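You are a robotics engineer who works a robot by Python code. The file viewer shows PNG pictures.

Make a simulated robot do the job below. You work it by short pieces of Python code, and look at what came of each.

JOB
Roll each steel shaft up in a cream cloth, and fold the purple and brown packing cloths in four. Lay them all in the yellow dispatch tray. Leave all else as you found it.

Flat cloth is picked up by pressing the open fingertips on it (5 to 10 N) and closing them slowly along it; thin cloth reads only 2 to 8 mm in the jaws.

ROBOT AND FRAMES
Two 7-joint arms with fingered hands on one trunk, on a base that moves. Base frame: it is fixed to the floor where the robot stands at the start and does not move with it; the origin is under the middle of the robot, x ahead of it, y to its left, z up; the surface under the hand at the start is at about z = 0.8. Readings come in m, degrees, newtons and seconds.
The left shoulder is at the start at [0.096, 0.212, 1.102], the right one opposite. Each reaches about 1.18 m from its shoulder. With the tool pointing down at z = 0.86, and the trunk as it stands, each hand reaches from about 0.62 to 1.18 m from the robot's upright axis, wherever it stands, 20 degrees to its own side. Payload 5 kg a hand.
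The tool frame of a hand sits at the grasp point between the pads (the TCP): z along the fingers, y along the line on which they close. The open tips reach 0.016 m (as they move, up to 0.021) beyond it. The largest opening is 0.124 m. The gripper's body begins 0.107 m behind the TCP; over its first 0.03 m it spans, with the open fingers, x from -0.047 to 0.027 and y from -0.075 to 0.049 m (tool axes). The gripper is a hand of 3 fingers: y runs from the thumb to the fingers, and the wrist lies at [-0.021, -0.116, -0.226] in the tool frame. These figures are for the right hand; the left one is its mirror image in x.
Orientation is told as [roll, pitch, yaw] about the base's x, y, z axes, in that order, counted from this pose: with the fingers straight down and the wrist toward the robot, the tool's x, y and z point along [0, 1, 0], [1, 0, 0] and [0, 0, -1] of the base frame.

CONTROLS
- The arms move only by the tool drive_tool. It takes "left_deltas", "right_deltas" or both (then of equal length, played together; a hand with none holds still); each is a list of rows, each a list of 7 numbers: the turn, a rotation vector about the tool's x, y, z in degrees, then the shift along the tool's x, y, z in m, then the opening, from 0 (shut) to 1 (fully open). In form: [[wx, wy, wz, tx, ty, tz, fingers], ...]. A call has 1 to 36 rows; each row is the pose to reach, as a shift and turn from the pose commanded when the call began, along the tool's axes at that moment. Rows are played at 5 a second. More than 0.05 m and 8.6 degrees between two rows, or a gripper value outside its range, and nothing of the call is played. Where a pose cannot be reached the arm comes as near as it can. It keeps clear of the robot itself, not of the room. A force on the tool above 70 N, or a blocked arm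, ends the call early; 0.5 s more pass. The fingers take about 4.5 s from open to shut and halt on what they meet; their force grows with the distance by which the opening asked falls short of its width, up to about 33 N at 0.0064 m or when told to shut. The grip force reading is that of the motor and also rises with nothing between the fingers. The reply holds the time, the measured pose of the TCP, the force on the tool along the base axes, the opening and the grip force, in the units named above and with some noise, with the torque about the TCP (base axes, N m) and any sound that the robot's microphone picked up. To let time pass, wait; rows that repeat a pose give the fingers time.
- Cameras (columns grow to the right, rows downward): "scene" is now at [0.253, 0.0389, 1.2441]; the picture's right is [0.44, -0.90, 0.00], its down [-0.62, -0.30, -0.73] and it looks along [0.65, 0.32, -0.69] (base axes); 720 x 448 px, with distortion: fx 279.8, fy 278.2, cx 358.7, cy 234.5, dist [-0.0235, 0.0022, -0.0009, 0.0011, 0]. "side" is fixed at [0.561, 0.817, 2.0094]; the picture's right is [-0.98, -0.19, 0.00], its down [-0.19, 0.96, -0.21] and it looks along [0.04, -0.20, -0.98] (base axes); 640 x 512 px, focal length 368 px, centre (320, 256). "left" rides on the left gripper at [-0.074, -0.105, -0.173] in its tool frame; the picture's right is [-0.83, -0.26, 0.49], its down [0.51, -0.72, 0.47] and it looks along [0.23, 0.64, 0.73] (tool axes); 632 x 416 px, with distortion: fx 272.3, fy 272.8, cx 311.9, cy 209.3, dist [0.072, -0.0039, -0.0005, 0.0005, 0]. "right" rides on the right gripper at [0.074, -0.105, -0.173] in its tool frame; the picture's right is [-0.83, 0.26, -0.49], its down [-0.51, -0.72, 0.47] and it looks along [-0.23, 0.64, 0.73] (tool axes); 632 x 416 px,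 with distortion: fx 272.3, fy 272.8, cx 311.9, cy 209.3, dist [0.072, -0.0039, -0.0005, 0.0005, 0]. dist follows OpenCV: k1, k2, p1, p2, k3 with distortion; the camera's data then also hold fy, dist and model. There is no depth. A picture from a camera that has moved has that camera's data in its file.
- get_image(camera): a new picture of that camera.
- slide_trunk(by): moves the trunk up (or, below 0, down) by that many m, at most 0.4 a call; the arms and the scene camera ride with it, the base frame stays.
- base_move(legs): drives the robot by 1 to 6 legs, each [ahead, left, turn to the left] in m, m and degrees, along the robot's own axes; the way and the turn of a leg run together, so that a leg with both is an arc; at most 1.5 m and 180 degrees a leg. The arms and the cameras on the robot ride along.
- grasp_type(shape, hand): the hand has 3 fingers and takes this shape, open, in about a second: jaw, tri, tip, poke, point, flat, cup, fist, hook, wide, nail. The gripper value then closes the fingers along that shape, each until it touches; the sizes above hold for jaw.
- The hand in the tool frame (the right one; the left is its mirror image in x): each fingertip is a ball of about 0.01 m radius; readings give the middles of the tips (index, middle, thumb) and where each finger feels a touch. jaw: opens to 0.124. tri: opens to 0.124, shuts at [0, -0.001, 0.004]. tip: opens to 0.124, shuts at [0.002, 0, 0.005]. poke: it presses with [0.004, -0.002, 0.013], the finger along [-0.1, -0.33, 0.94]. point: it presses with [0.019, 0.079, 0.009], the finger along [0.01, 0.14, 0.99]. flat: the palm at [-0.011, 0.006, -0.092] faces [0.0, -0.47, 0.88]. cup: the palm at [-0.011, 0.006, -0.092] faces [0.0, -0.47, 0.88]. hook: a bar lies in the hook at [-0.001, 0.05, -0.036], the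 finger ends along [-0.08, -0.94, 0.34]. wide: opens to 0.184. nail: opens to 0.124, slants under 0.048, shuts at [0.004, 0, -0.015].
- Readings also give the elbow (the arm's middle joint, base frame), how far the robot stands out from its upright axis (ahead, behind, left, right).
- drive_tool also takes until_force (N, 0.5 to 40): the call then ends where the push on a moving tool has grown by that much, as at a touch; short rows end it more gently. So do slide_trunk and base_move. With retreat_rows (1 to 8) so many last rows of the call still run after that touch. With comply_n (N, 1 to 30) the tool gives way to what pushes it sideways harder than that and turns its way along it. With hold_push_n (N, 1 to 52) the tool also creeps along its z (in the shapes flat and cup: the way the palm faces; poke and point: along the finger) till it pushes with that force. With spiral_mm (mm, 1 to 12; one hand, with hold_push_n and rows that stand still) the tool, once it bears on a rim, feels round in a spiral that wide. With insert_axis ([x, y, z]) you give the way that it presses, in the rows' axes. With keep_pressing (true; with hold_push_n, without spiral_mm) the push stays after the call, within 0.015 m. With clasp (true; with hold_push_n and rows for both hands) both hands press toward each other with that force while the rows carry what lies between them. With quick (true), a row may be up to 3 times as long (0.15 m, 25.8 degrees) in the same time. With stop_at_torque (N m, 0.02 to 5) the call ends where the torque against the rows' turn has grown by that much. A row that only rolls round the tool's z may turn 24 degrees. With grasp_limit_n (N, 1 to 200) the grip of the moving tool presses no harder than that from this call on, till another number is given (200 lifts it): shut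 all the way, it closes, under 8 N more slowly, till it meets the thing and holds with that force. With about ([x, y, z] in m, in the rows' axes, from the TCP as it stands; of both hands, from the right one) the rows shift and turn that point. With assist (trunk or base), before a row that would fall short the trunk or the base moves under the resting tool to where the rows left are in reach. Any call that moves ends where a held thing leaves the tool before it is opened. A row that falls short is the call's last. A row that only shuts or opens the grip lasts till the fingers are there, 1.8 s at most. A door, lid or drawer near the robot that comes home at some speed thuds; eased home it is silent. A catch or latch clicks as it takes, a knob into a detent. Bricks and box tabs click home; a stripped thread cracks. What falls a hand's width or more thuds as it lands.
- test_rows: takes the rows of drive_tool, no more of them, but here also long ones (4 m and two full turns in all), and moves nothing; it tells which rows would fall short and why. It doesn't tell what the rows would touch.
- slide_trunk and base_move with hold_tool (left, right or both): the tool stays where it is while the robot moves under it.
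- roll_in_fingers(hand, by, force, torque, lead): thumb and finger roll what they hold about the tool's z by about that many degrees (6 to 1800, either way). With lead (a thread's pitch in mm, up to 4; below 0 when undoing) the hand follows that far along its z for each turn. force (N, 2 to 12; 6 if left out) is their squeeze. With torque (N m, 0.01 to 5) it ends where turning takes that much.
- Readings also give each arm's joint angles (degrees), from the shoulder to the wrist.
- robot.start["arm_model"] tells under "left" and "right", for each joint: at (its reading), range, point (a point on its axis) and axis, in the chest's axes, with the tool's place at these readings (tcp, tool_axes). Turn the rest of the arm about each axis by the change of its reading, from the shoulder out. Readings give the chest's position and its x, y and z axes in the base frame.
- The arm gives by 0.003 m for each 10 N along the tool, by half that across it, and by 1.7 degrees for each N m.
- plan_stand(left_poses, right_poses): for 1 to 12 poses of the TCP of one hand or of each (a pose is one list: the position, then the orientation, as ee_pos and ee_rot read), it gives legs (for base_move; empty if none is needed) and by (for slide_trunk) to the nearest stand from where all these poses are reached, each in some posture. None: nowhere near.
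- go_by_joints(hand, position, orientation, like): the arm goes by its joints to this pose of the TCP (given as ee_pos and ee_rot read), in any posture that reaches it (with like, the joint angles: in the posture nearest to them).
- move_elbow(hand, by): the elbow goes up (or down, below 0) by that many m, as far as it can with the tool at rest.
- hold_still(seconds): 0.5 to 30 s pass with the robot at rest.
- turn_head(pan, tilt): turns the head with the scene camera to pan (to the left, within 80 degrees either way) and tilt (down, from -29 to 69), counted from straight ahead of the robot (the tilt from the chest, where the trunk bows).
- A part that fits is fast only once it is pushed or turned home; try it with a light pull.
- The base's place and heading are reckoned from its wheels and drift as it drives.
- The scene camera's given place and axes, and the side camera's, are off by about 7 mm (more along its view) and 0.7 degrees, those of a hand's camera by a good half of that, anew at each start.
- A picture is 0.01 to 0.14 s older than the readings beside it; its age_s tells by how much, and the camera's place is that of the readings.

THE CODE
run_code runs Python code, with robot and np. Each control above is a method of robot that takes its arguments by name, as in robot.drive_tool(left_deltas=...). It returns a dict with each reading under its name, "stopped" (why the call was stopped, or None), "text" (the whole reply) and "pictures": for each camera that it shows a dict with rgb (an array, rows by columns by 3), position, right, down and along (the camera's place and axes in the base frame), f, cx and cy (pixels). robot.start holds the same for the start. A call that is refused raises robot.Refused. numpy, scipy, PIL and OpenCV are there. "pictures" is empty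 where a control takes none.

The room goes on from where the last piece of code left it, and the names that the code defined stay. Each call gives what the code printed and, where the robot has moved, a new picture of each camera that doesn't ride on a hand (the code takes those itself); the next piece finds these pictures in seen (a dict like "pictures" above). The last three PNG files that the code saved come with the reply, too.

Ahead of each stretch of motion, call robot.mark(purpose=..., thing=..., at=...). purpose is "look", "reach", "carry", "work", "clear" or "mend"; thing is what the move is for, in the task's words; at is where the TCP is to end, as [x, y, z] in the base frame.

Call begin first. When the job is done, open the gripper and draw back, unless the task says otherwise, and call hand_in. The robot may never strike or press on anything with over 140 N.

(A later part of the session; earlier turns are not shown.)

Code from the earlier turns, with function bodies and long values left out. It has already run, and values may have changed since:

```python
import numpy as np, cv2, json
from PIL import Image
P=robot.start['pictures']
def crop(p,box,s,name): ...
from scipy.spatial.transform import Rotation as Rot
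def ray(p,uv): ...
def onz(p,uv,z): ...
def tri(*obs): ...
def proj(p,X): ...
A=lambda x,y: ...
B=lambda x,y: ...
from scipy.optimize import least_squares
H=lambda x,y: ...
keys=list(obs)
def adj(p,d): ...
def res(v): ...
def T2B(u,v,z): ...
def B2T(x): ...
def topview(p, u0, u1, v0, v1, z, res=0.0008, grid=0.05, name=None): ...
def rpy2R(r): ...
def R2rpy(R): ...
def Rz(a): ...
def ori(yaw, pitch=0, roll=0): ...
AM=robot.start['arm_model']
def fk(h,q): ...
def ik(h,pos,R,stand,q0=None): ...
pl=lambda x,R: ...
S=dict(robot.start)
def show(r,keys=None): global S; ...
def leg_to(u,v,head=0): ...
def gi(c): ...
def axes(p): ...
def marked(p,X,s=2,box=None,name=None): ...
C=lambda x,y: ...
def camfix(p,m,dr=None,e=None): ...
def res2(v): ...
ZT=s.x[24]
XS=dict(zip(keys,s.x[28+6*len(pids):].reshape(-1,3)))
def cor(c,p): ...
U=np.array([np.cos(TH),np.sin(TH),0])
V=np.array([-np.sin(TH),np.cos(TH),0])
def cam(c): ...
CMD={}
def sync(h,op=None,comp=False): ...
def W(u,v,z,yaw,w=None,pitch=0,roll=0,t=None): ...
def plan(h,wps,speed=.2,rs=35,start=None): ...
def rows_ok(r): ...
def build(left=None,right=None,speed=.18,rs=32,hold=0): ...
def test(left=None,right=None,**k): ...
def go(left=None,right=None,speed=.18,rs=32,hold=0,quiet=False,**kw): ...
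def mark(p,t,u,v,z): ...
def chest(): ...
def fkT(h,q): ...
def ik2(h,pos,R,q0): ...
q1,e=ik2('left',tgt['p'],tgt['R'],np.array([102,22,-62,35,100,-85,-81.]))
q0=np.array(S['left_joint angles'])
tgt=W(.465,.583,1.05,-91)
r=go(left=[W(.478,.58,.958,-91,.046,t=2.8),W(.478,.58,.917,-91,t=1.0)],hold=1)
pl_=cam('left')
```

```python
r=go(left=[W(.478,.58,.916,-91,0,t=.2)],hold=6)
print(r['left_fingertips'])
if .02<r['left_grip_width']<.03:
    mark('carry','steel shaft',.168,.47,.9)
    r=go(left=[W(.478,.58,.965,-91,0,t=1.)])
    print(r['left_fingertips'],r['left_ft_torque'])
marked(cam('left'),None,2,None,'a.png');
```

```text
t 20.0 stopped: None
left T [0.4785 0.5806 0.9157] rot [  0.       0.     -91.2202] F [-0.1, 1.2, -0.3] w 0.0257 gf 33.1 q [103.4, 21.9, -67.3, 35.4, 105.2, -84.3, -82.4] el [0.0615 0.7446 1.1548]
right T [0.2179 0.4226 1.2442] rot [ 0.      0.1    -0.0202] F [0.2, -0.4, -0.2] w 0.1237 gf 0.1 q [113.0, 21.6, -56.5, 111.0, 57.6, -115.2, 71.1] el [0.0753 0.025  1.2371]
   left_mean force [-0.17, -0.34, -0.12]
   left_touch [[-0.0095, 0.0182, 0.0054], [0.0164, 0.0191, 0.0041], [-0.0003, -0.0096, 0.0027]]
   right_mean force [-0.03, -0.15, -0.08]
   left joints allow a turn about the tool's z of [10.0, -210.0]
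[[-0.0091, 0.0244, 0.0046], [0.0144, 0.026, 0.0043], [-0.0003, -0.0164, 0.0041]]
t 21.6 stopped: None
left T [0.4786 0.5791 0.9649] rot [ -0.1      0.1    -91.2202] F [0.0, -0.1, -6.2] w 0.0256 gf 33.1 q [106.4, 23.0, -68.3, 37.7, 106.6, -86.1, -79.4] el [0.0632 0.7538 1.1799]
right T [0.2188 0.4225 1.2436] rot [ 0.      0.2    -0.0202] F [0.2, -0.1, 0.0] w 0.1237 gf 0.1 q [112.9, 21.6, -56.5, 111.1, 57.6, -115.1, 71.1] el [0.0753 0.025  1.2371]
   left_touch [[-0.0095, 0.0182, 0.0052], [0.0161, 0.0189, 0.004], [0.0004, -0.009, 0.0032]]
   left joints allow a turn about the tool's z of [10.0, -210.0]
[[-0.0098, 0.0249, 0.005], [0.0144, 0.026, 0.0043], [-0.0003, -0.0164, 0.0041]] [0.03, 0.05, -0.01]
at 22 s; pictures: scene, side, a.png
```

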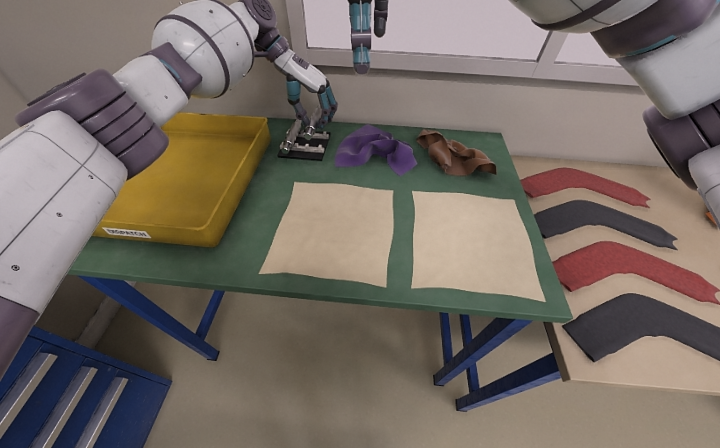

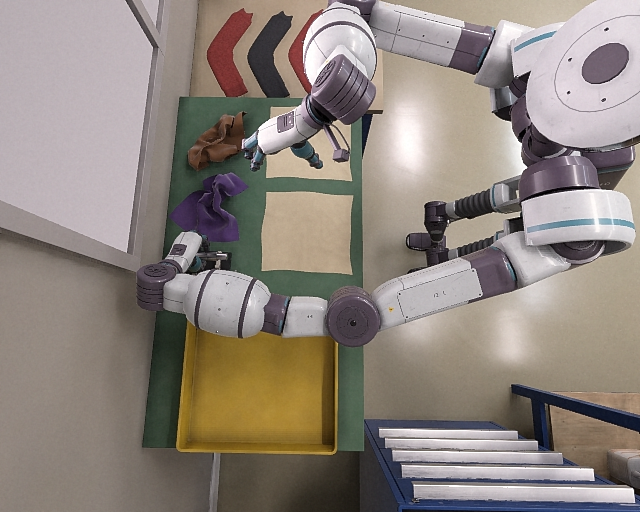

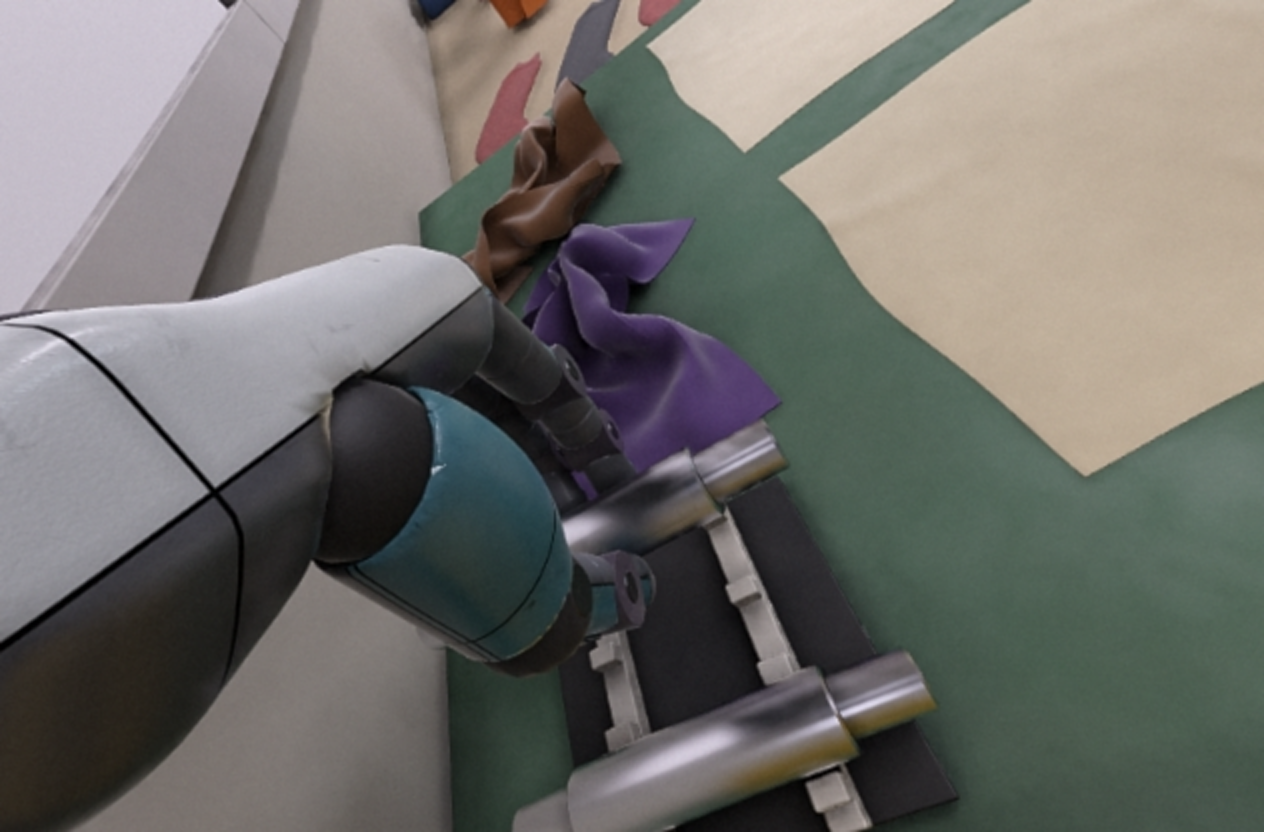

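```python
CMD['left'][:2]=[W(.4786,.579,.965,-91)['p'],ori(-91)]
Lw=[W(.36,.54,.985,-91),W(.19,.465,.95,-91.3),W(.163,.4575,.915,-91.3,t=.8)]
Rw=[W(.14,.29,1.12,55,.07),W(.11,.28,.99,90,.028)]
test(Lw,Rw)
r=go(Lw,Rw,speed=.15,rs=27)
r=go(left=[W(.163,.4575,.893,-91.3,t=1.6)],until_force=3.5)
print(r['left_fingertips'],r.get('left_touch'))
marked(cam('right'),None,2,None,'a.png');marked(cam('left'),None,2,None,'b.png');
```

```text
15 rows: every row is in reach
left fingertips at the last pose, as now bent (base frame): [[0.647, 0.458, 0.91], [0.671, 0.461, 0.911], [0.649, 0.501, 0.912]]
right fingertips at the last pose, as now bent (base frame): [[0.61, 0.368, 0.986], [0.635, 0.373, 0.985], [0.644, 0.229, 0.988]]
t 26.1 stopped: None
left T [0.1634 0.4583 0.9149] rot [ -0.1     -0.1    -91.2202] F [0.2, 0.1, -6.5] w 0.0254 gf 33.1 q [91.5, 48.6, -71.5, 111.0, 95.7, -64.1, -36.5] el [-0.0714  0.9321  1.1121]
right T [0.1104 0.281  0.9903] rot [ 0.     -0.1    89.8798] F [0.0, 0.2, 0.2] w 0.0286 gf 0.0 q [87.4, 54.1, -58.8, 121.5, 96.4, -71.4, -28.8] el [-0.1034 -0.1968  1.114 ]
   left_touch [[-0.009, 0.0185, 0.0057], [0.0157, 0.0194, 0.0038], [0.0003, -0.0101, 0.0039]]
   left joints allow a turn about the tool's z of [160.0, -160.0]
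   right joints allow a turn about the tool's z of [170.0, -170.0]
t 28.2 stopped: stopped in row 8 (left hand): the force on the tool changed by as much as was asked; the commanded pose now lies on the row's line, as far along as the tool got
left T [0.1632 0.4584 0.8978] rot [  0.      -0.2    -91.2202] F [0.1, 0.1, -5.2] w 0.0254 gf 33.2 q [90.7, 48.6, -72.7, 110.5, 95.0, -62.7, -37.4] el [-0.0736  0.9325  1.1069]
right T [0.1103 0.281  0.9903] rot [ 0.     -0.1    89.7798] F [0.0, 0.1, 0.0] w 0.029 gf 0.0 q [87.4, 54.1, -58.8, 121.5, 96.4, -71.4, -28.8] el [-0.1034 -0.1968  1.114 ]
   left_touch [[-0.0089, 0.0182, 0.0052], [0.0169, 0.0187, 0.0047], [0.0001, -0.01, 0.0028]]
   left joints allow a turn about the tool's z of [160.0, -150.0]
   stopped in row 8 (left hand) the force on the tool changed by as much as was asked; the commanded pose now lies on the row's line, as far along as the tool got
[[-0.009, 0.0239, 0.0046], [0.0144, 0.026, 0.0043], [-0.0003, -0.0164, 0.0041]] [[-0.0089, 0.0182, 0.0052], [0.0169, 0.0187, 0.0047], [0.0001, -0.01, 0.0028]]
at 28 s; pictures: scene, side, a.png, b.png
```

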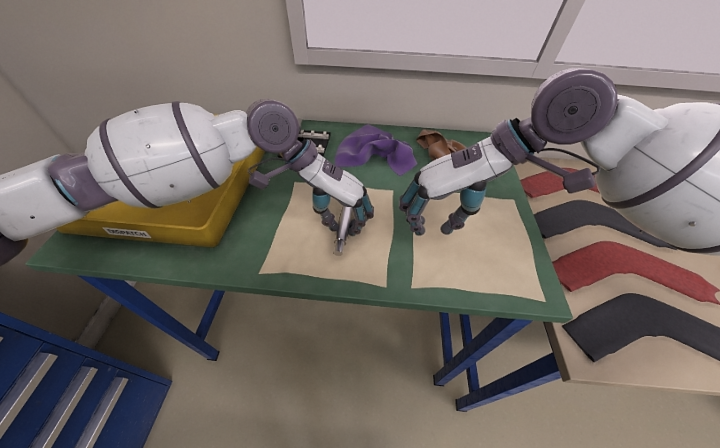

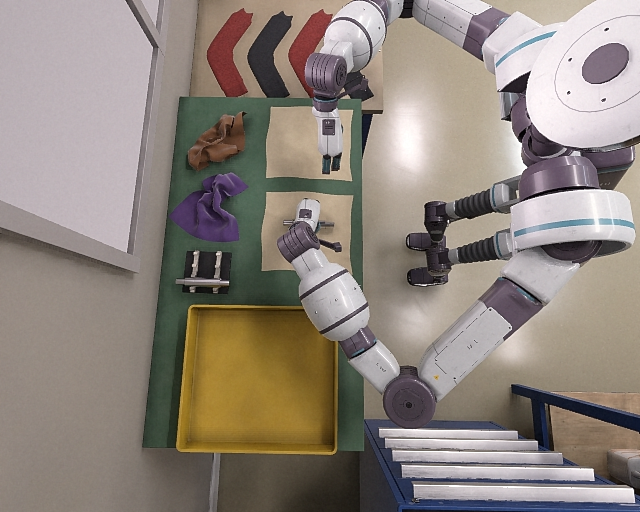

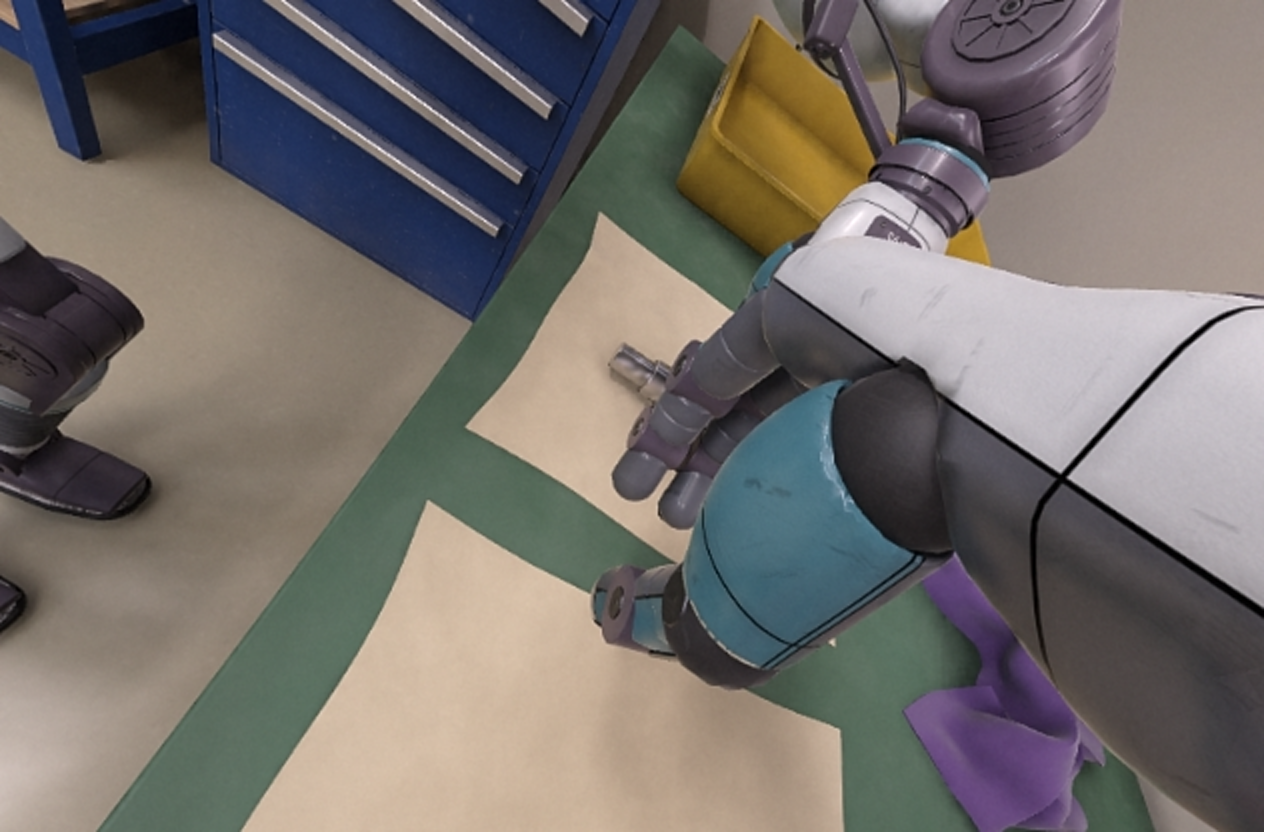

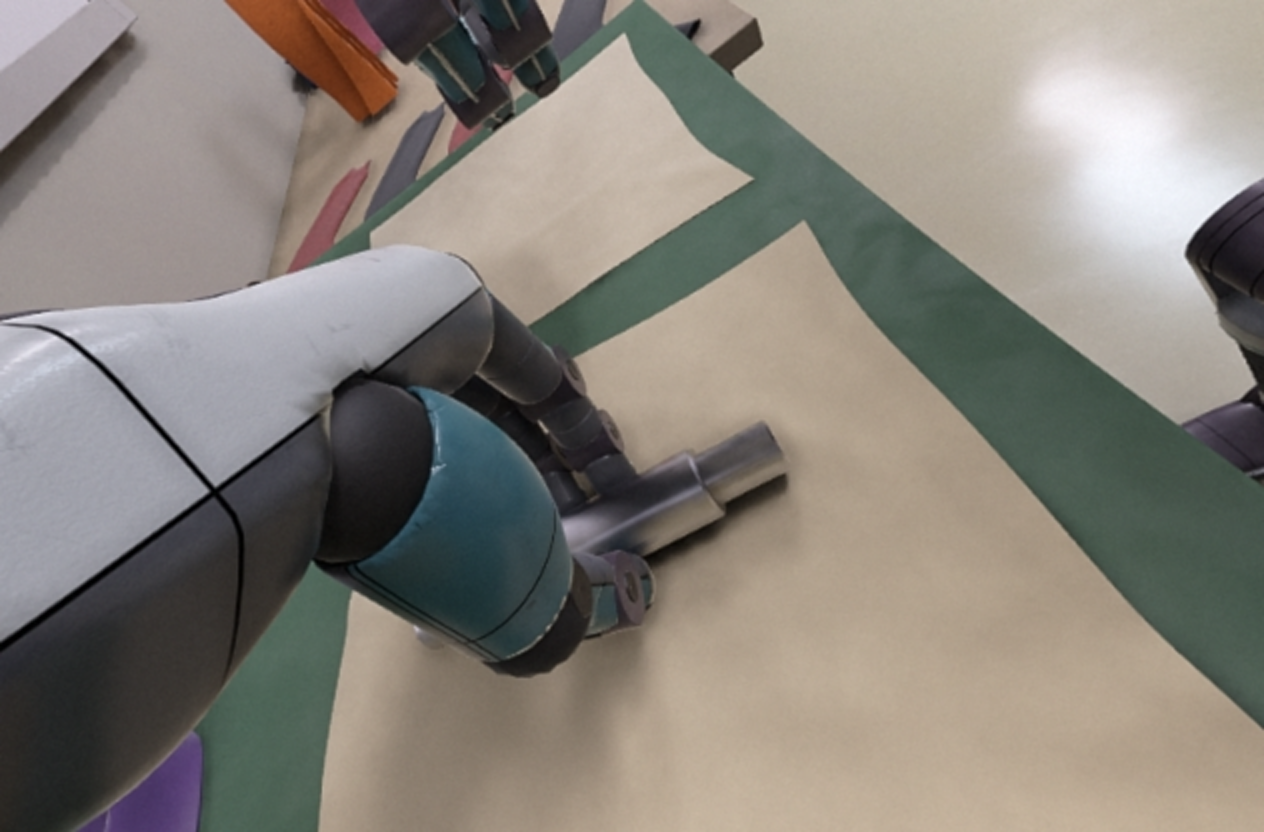

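```python
a=topview(cor('side',P['side']),0,.35,.0,.42,ZT+.002,.0005,.02);b=topview(cam('right'),0,.35,.2,.55,ZT+.002,.0005,.02)
Image.fromarray(np.hstack([a,b])).save('a.png')
```

```text
at 28 s; pictures: a.png
```

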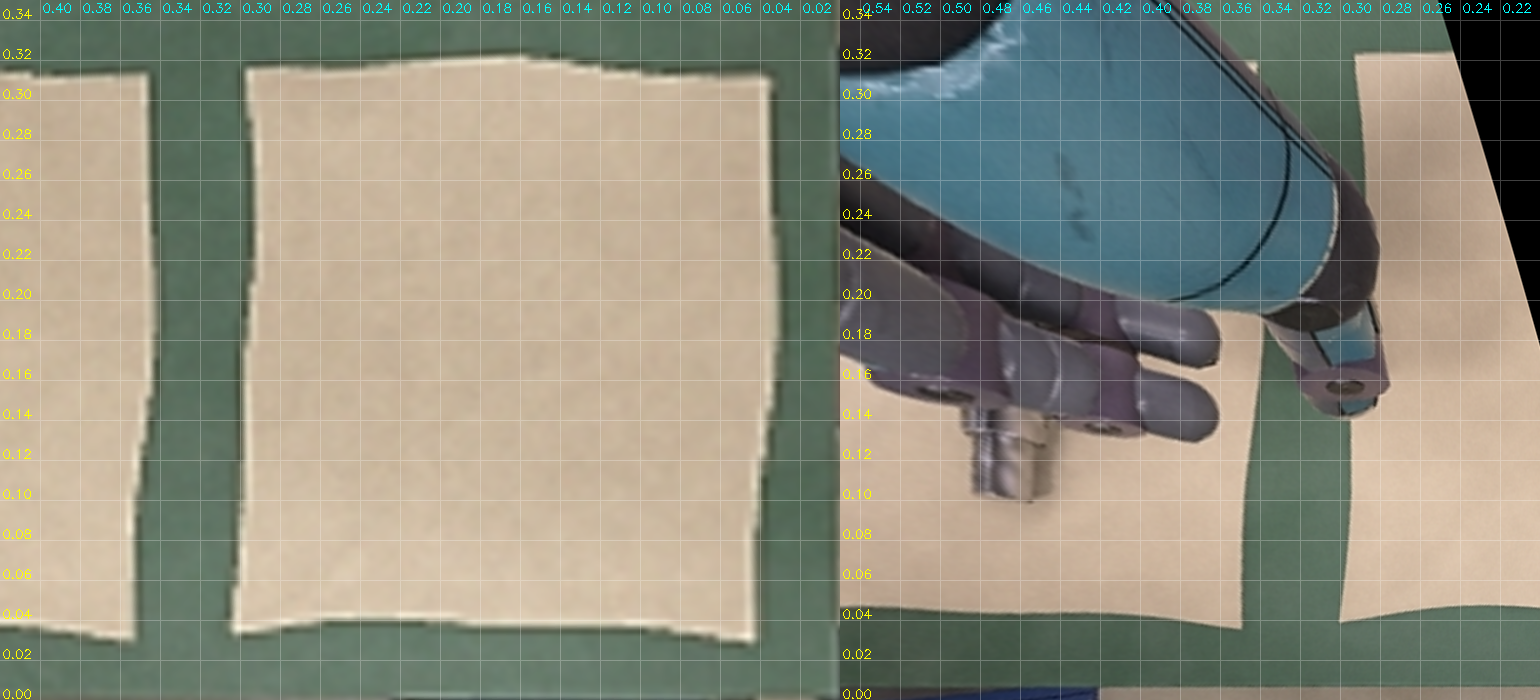

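```python
mark('clear','steel shaft',.163,.4575,.935)
r=go(left=[W(.163,.4577,.8968,-91.3,0,t=.2),W(.163,.4577,.8968,-91.3,.044,t=.2)],hold=3)
mark('reach','cream cloth',.235,.368,.897)
Lw=[W(.168,.4565,.935,-91.3,.044,t=.8),W(.225,.385,.935,-90,.03,t=1.),W(.238,.368,.905,-90,.028,t=.8)]
Rw=[W(.11,.29,.985,90,t=.8),W(.112,.355,.95,90,t=1.),W(.113,.377,.907,90,t=.8)]
test(Lw,Rw)
r=go(Lw,Rw)
print(r['left_fingertips'],r['right_fingertips'])
marked(cam('right'),None,2,None,'a.png');marked(cam('left'),None,2,None,'b.png');
```

```text
t 30.8 stopped: None
left T [0.1626 0.4572 0.8967] rot [  0.1     -0.3    -91.2202] F [-0.5, -0.1, 3.4] w 0.0342 gf 0.8 q [90.6, 48.5, -72.6, 110.5, 94.8, -62.5, -37.5] el [-0.0738  0.9314  1.1062]
right T [0.1098 0.2813 0.9905] rot [-0.1    -0.1    89.8798] F [0.1, 0.1, 0.1] w 0.029 gf 0.1 q [87.4, 54.1, -58.8, 121.5, 96.4, -71.4, -28.8] el [-0.1034 -0.1968  1.114 ]
   left_mean force [-0.19, -0.66, 1.58]
   right_mean force [-0.02, 0.03, -0.17]
   left joints allow a turn about the tool's z of [160.0, -150.0]
13 rows: every row is in reach
left fingertips at the last pose, as now bent (base frame): [[0.737, 0.38, 0.899], [0.762, 0.384, 0.899], [0.737, 0.434, 0.901]]
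right fingertips at the last pose, as now bent (base frame): [[0.605, 0.418, 0.903], [0.628, 0.421, 0.904], [0.622, 0.373, 0.905]]
t 34.0 stopped: None
left T [0.2375 0.3673 0.9034] rot [  0.1     -0.1    -90.0202] F [0.0, -0.1, -0.2] w 0.0268 gf 0.0 q [93.9, 34.7, -73.2, 97.2, 92.5, -64.2, -35.4] el [-0.0015  0.8413  1.097 ]
right T [0.1135 0.3783 0.9075] rot [ 0.      0.     89.7798] F [0.0, 0.0, 0.2] w 0.029 gf 0.1 q [84.1, 43.1, -65.8, 118.0, 83.6, -66.8, -23.1] el [-0.0579 -0.1299  1.0599]
   left joints allow a turn about the tool's z of [150.0, -70.0]
   right joints allow a turn about the tool's z of [160.0, -90.0]
[[-0.0096, 0.023, 0.0051], [0.0163, 0.0245, 0.0051], [0.0, -0.0249, 0.0035]] [[0.0083, 0.0244, 0.0046], [-0.0148, 0.0231, 0.0041], [-0.0005, -0.0235, 0.0039]]
at 34 s; pictures: scene, side, a.png, b.png
```

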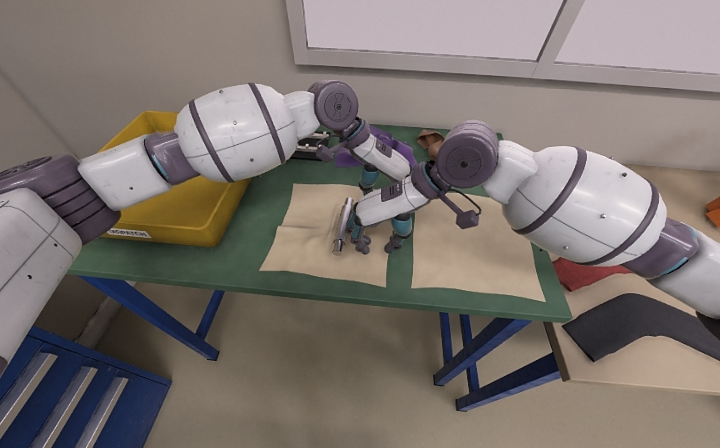

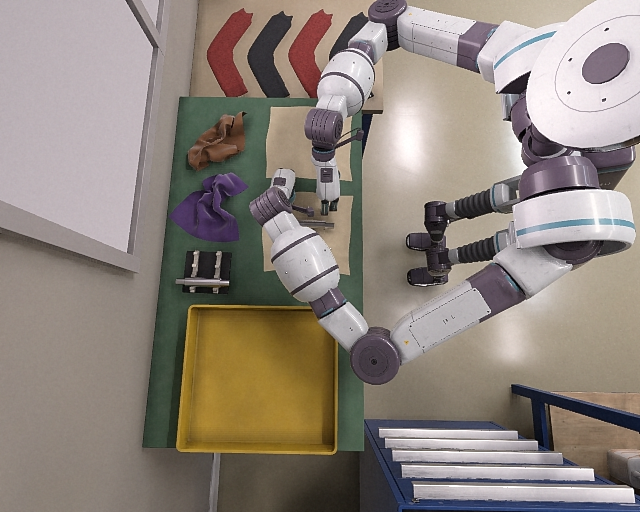

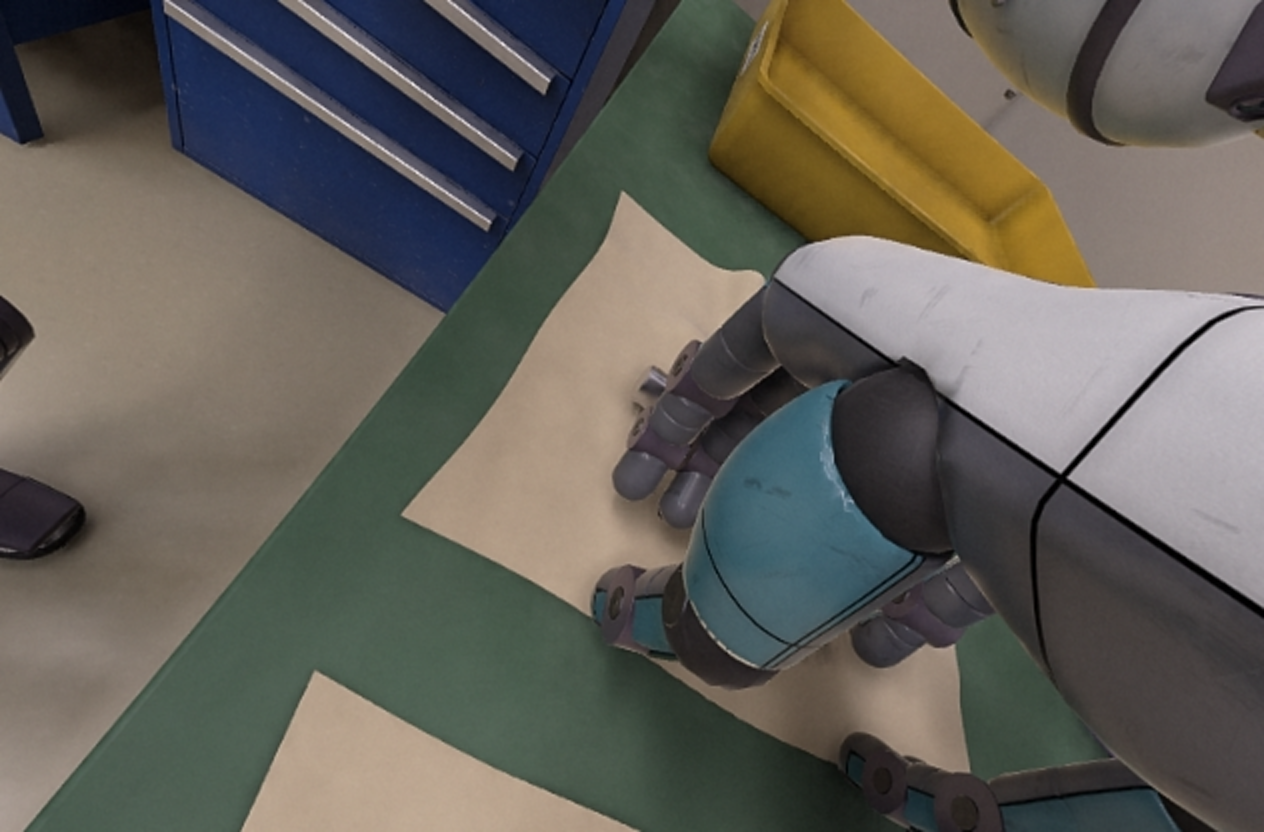

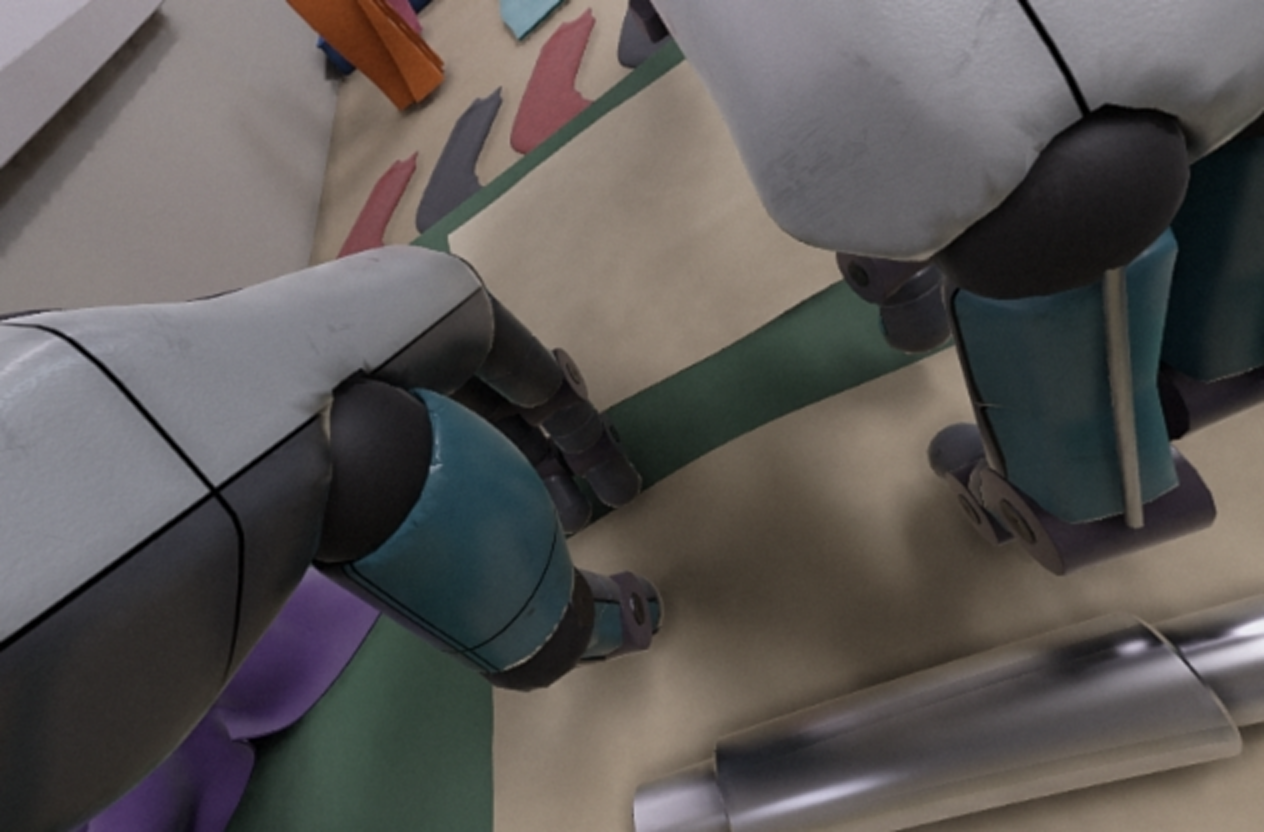

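```python
def raw(rows,**kw):
    # rows: {hand:[(du,dv,dz,width),...]} steps in bench axes from the commanded pose
    a={}
    for h,rs_ in rows.items():
        R=CMD[h][1];a[h+'_deltas']=[[0,0,0]+list(map(float,R.T@(du*U+dv*V+np.array([0,0,dz]))))+[float(min(1,w/.124))] for du,dv,dz,w in rs_]
    r=robot.drive_tool(**a,**kw);show(r)
    for h,rs_ in rows.items():
        R=CMD[h][1];sync(h,min(1,rs_[-1][3]/.124),comp=True);CMD[h][1]=R
    return r
mark('work','cream cloth',.238,.38,.894)
r=raw({'left':[(0,0,0,.028)]*10,'right':[(0,0,0,.028)]*10},hold_push_n=6)
marked(cam('scene'),None,6,(240,160,440,300),'a.png');marked(cam('left'),None,2,None,'b.png');
```

```text
t 36.5 stopped: None
left T [0.2368 0.3685 0.8974] rot [  0.2     -0.3    -90.0202] F [-0.4, 2.2, 7.0] w 0.025 gf 0.0 q [93.3, 34.7, -73.1, 97.0, 92.2, -63.8, -35.9] el [-0.0027  0.8416  1.093 ]
right T [0.1127 0.3789 0.8959] rot [-0.1     0.2    89.7798] F [0.4, -0.1, 6.8] w 0.0277 gf 0.1 q [83.2, 42.9, -66.3, 117.6, 82.6, -66.3, -23.6] el [-0.0596 -0.1284  1.0541]
   left_mean force [0.22, -0.03, 3.8]
   left_touch [[-0.0138, 0.0229, 0.0157], [0.01, 0.0214, 0.016], None]
   right_mean force [0.05, 0.14, 3.16]
   right_touch [None, None, [0.0037, -0.0287, 0.0164]]
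   left joints allow a turn about the tool's z of [150.0, -70.0]
   right joints allow a turn about the tool's z of [160.0, -90.0]
at 37 s; pictures: scene, side, a.png, b.png
```

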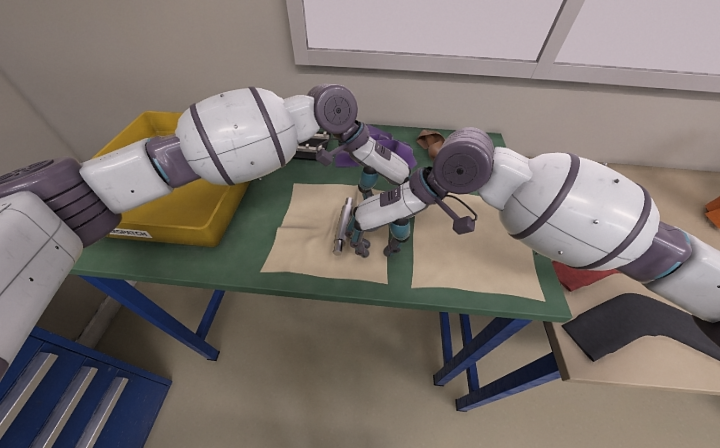

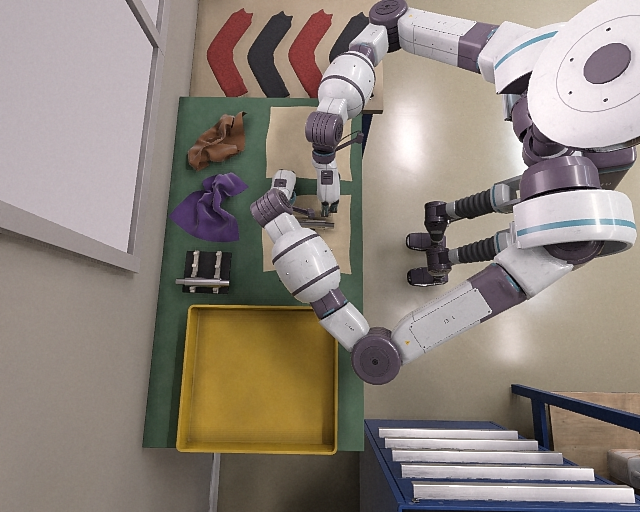

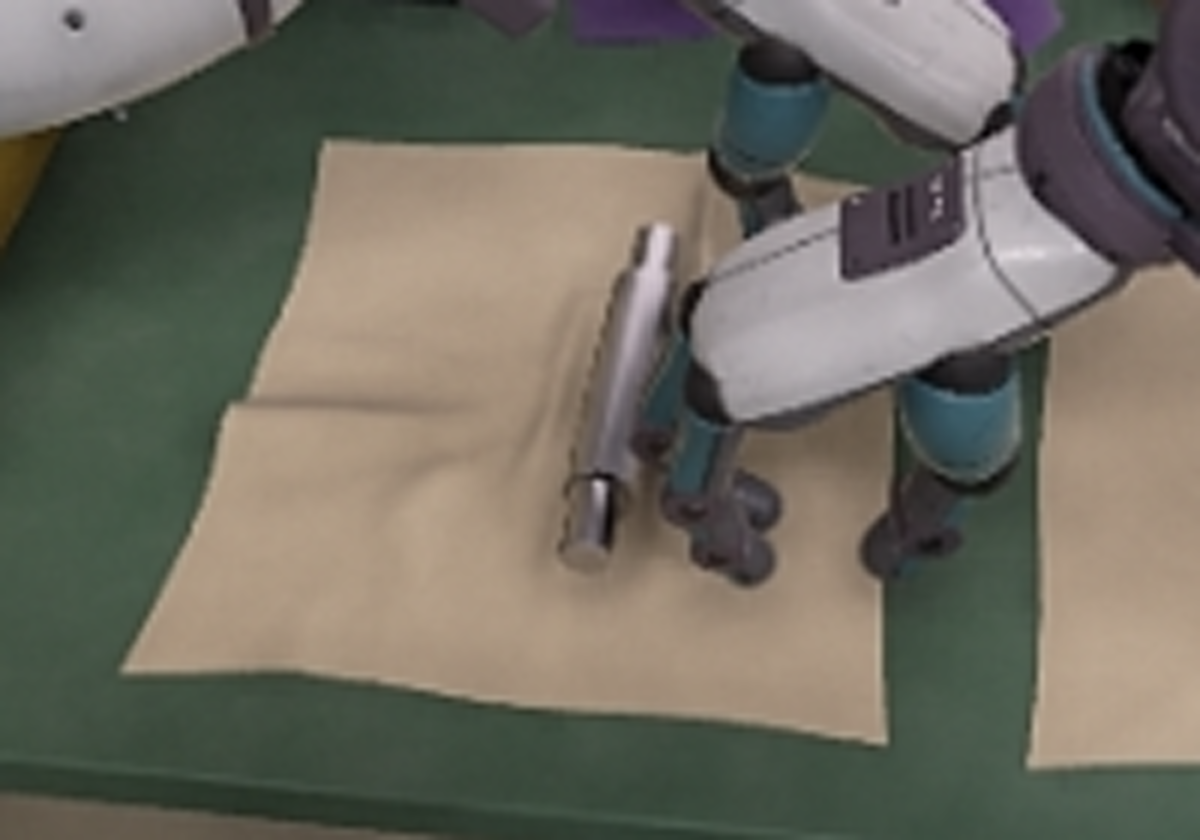

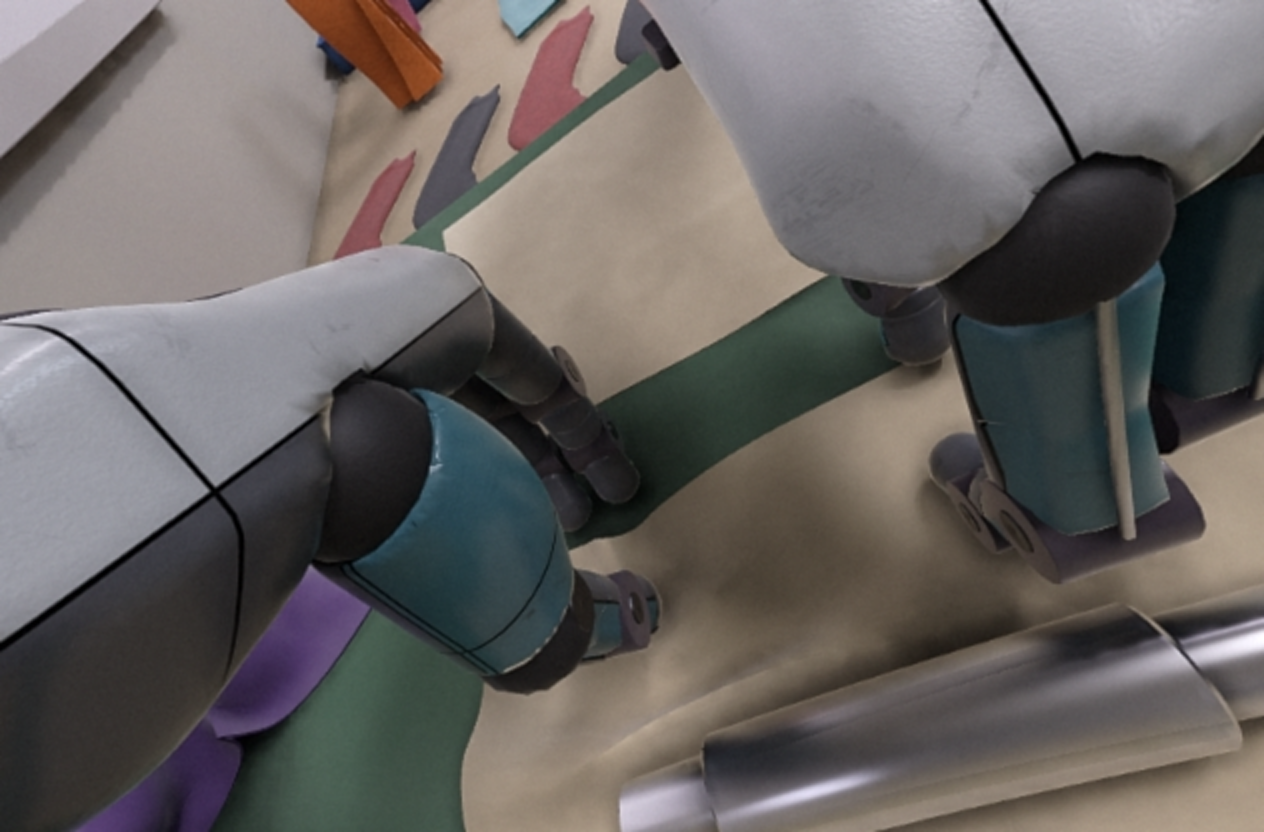

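```python
r=raw({'left':[(0,0,0,0)]*7,'right':[(0,0,0,0)]*7},hold_push_n=6)
print(r['left_fingertips'],r['right_fingertips'])
def views(box=(240,160,440,300),s=6):
    marked(cam('scene'),None,s,box,'a.png');marked(cam('left'),None,2,None,'b.png');marked(cam('right'),None,2,None,'c.png')
views()
```

```text
t 40.0 stopped: None
left T [0.2369 0.3672 0.8973] rot [  0.2     -0.2    -90.0202] F [0.3, -0.1, 5.7] w 0.0 gf 33.3 q [93.3, 34.7, -73.1, 97.0, 92.1, -63.9, -35.8] el [-0.0029  0.8406  1.093 ]
right T [0.1135 0.3775 0.8953] rot [-0.2     0.     89.7798] F [0.6, -0.4, 6.1] w 0.0 gf 33.2 q [83.1, 43.1, -66.1, 117.6, 82.7, -66.1, -23.8] el [-0.061  -0.1302  1.0539]
   left_mean force [-0.06, -0.04, 5.24]
   right_mean force [0.35, -0.63, 5.33]
   left joints allow a turn about the tool's z of [150.0, -70.0]
   right joints allow a turn about the tool's z of [160.0, -90.0]
[[-0.0087, 0.0054, 0.0064], [0.0126, -0.0025, 0.0028], [-0.001, -0.0057, 0.0031]] [[0.0086, 0.0029, 0.0046], [-0.014, 0.0011, 0.0034], [-0.001, -0.006, 0.0031]]
at 40 s; pictures: scene, side, a.png, b.png, c.png
```

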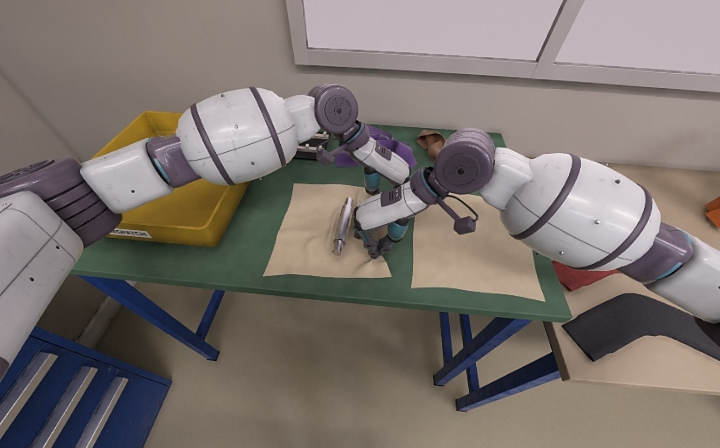

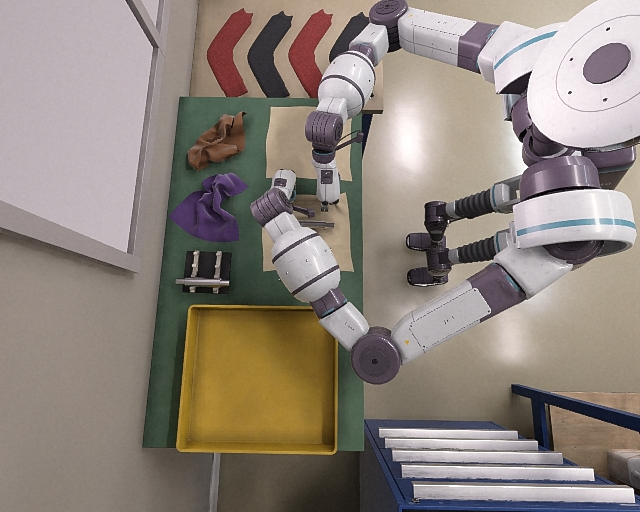

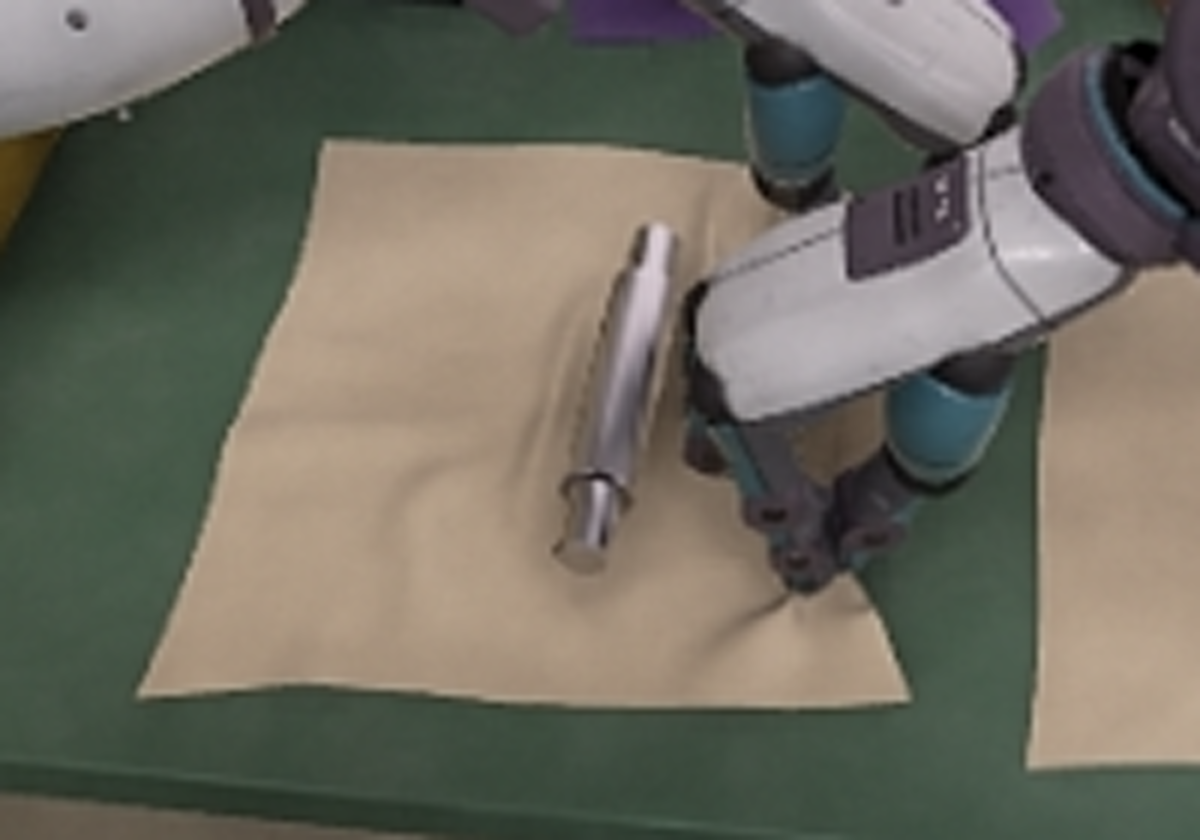

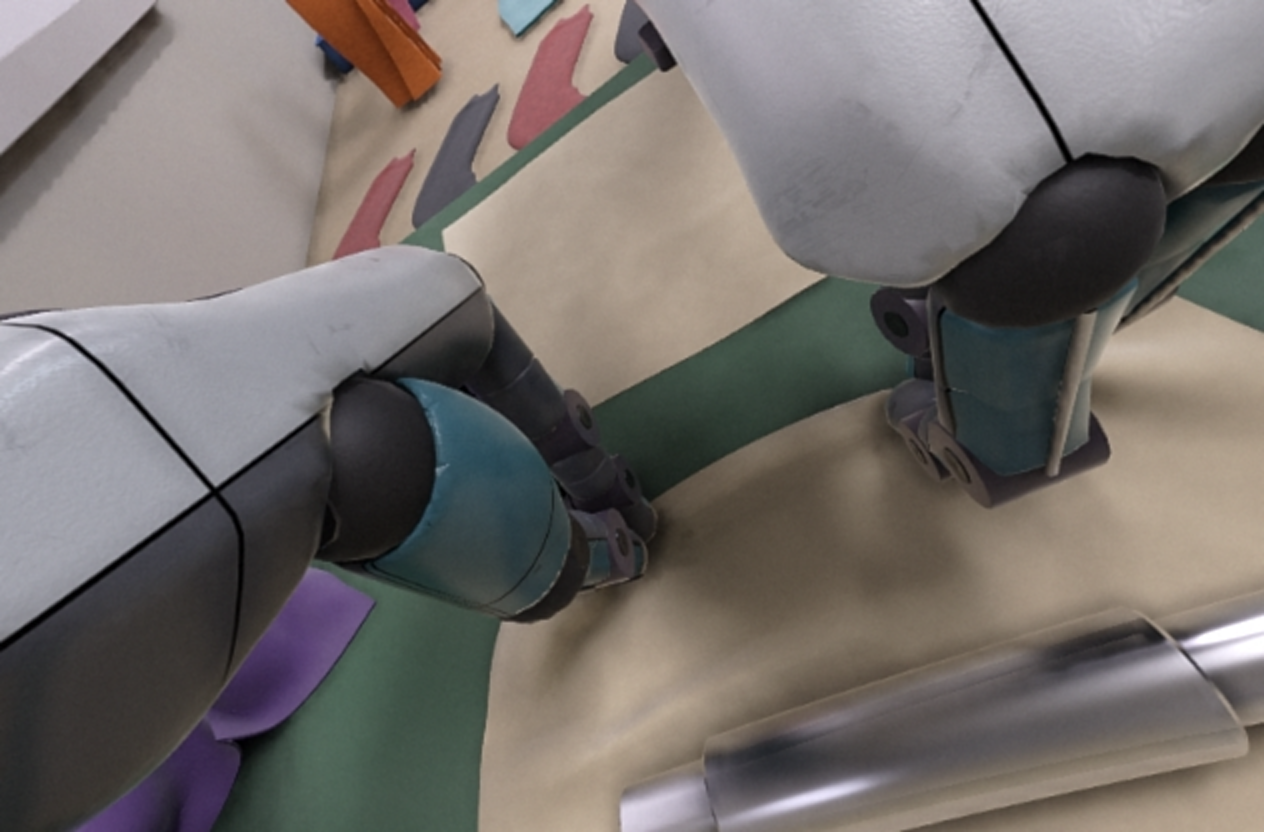

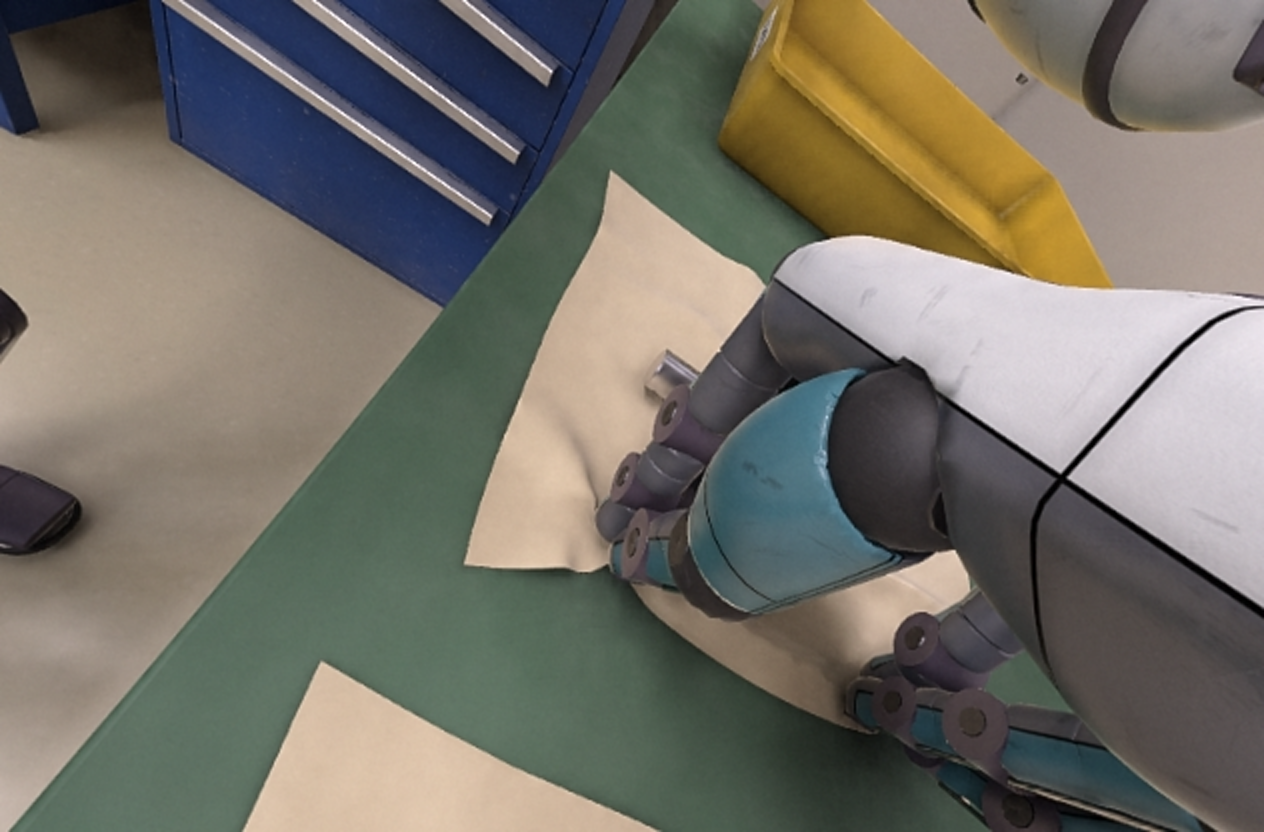

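```python
r=go([W(.237,.378,.93,-90,0,t=1.2)],[W(.1135,.388,.928,90,0,t=1.2)])
print(r['left_fingertips'],r['right_fingertips'])
views()
```

```text
t 41.7 stopped: None
left T [0.2373 0.3791 0.9283] rot [  0.2     -0.1    -90.0202] F [0.0, 0.0, -0.3] w 0.0 gf 13.2 q [94.8, 35.9, -71.5, 98.3, 93.6, -66.2, -35.0] el [-0.0031  0.8498  1.106 ]
right T [0.1134 0.3883 0.9267] rot [ 0.      0.     89.7798] F [0.0, -0.2, -0.3] w 0.0 gf 2.6 q [85.3, 41.8, -64.9, 118.3, 83.9, -68.3, -21.2] el [-0.0483 -0.1215  1.063 ]
   left joints allow a turn about the tool's z of [150.0, -70.0]
   right joints allow a turn about the tool's z of [160.0, -90.0]
[[-0.009, 0.0066, 0.0051], [0.0158, 0.0045, 0.0047], [0.001, -0.0069, 0.0026]] [[0.0093, 0.006, 0.0054], [-0.0159, 0.0043, 0.0037], [-0.001, -0.006, 0.0031]]
at 42 s; pictures: scene, side, a.png, b.png, c.png
```

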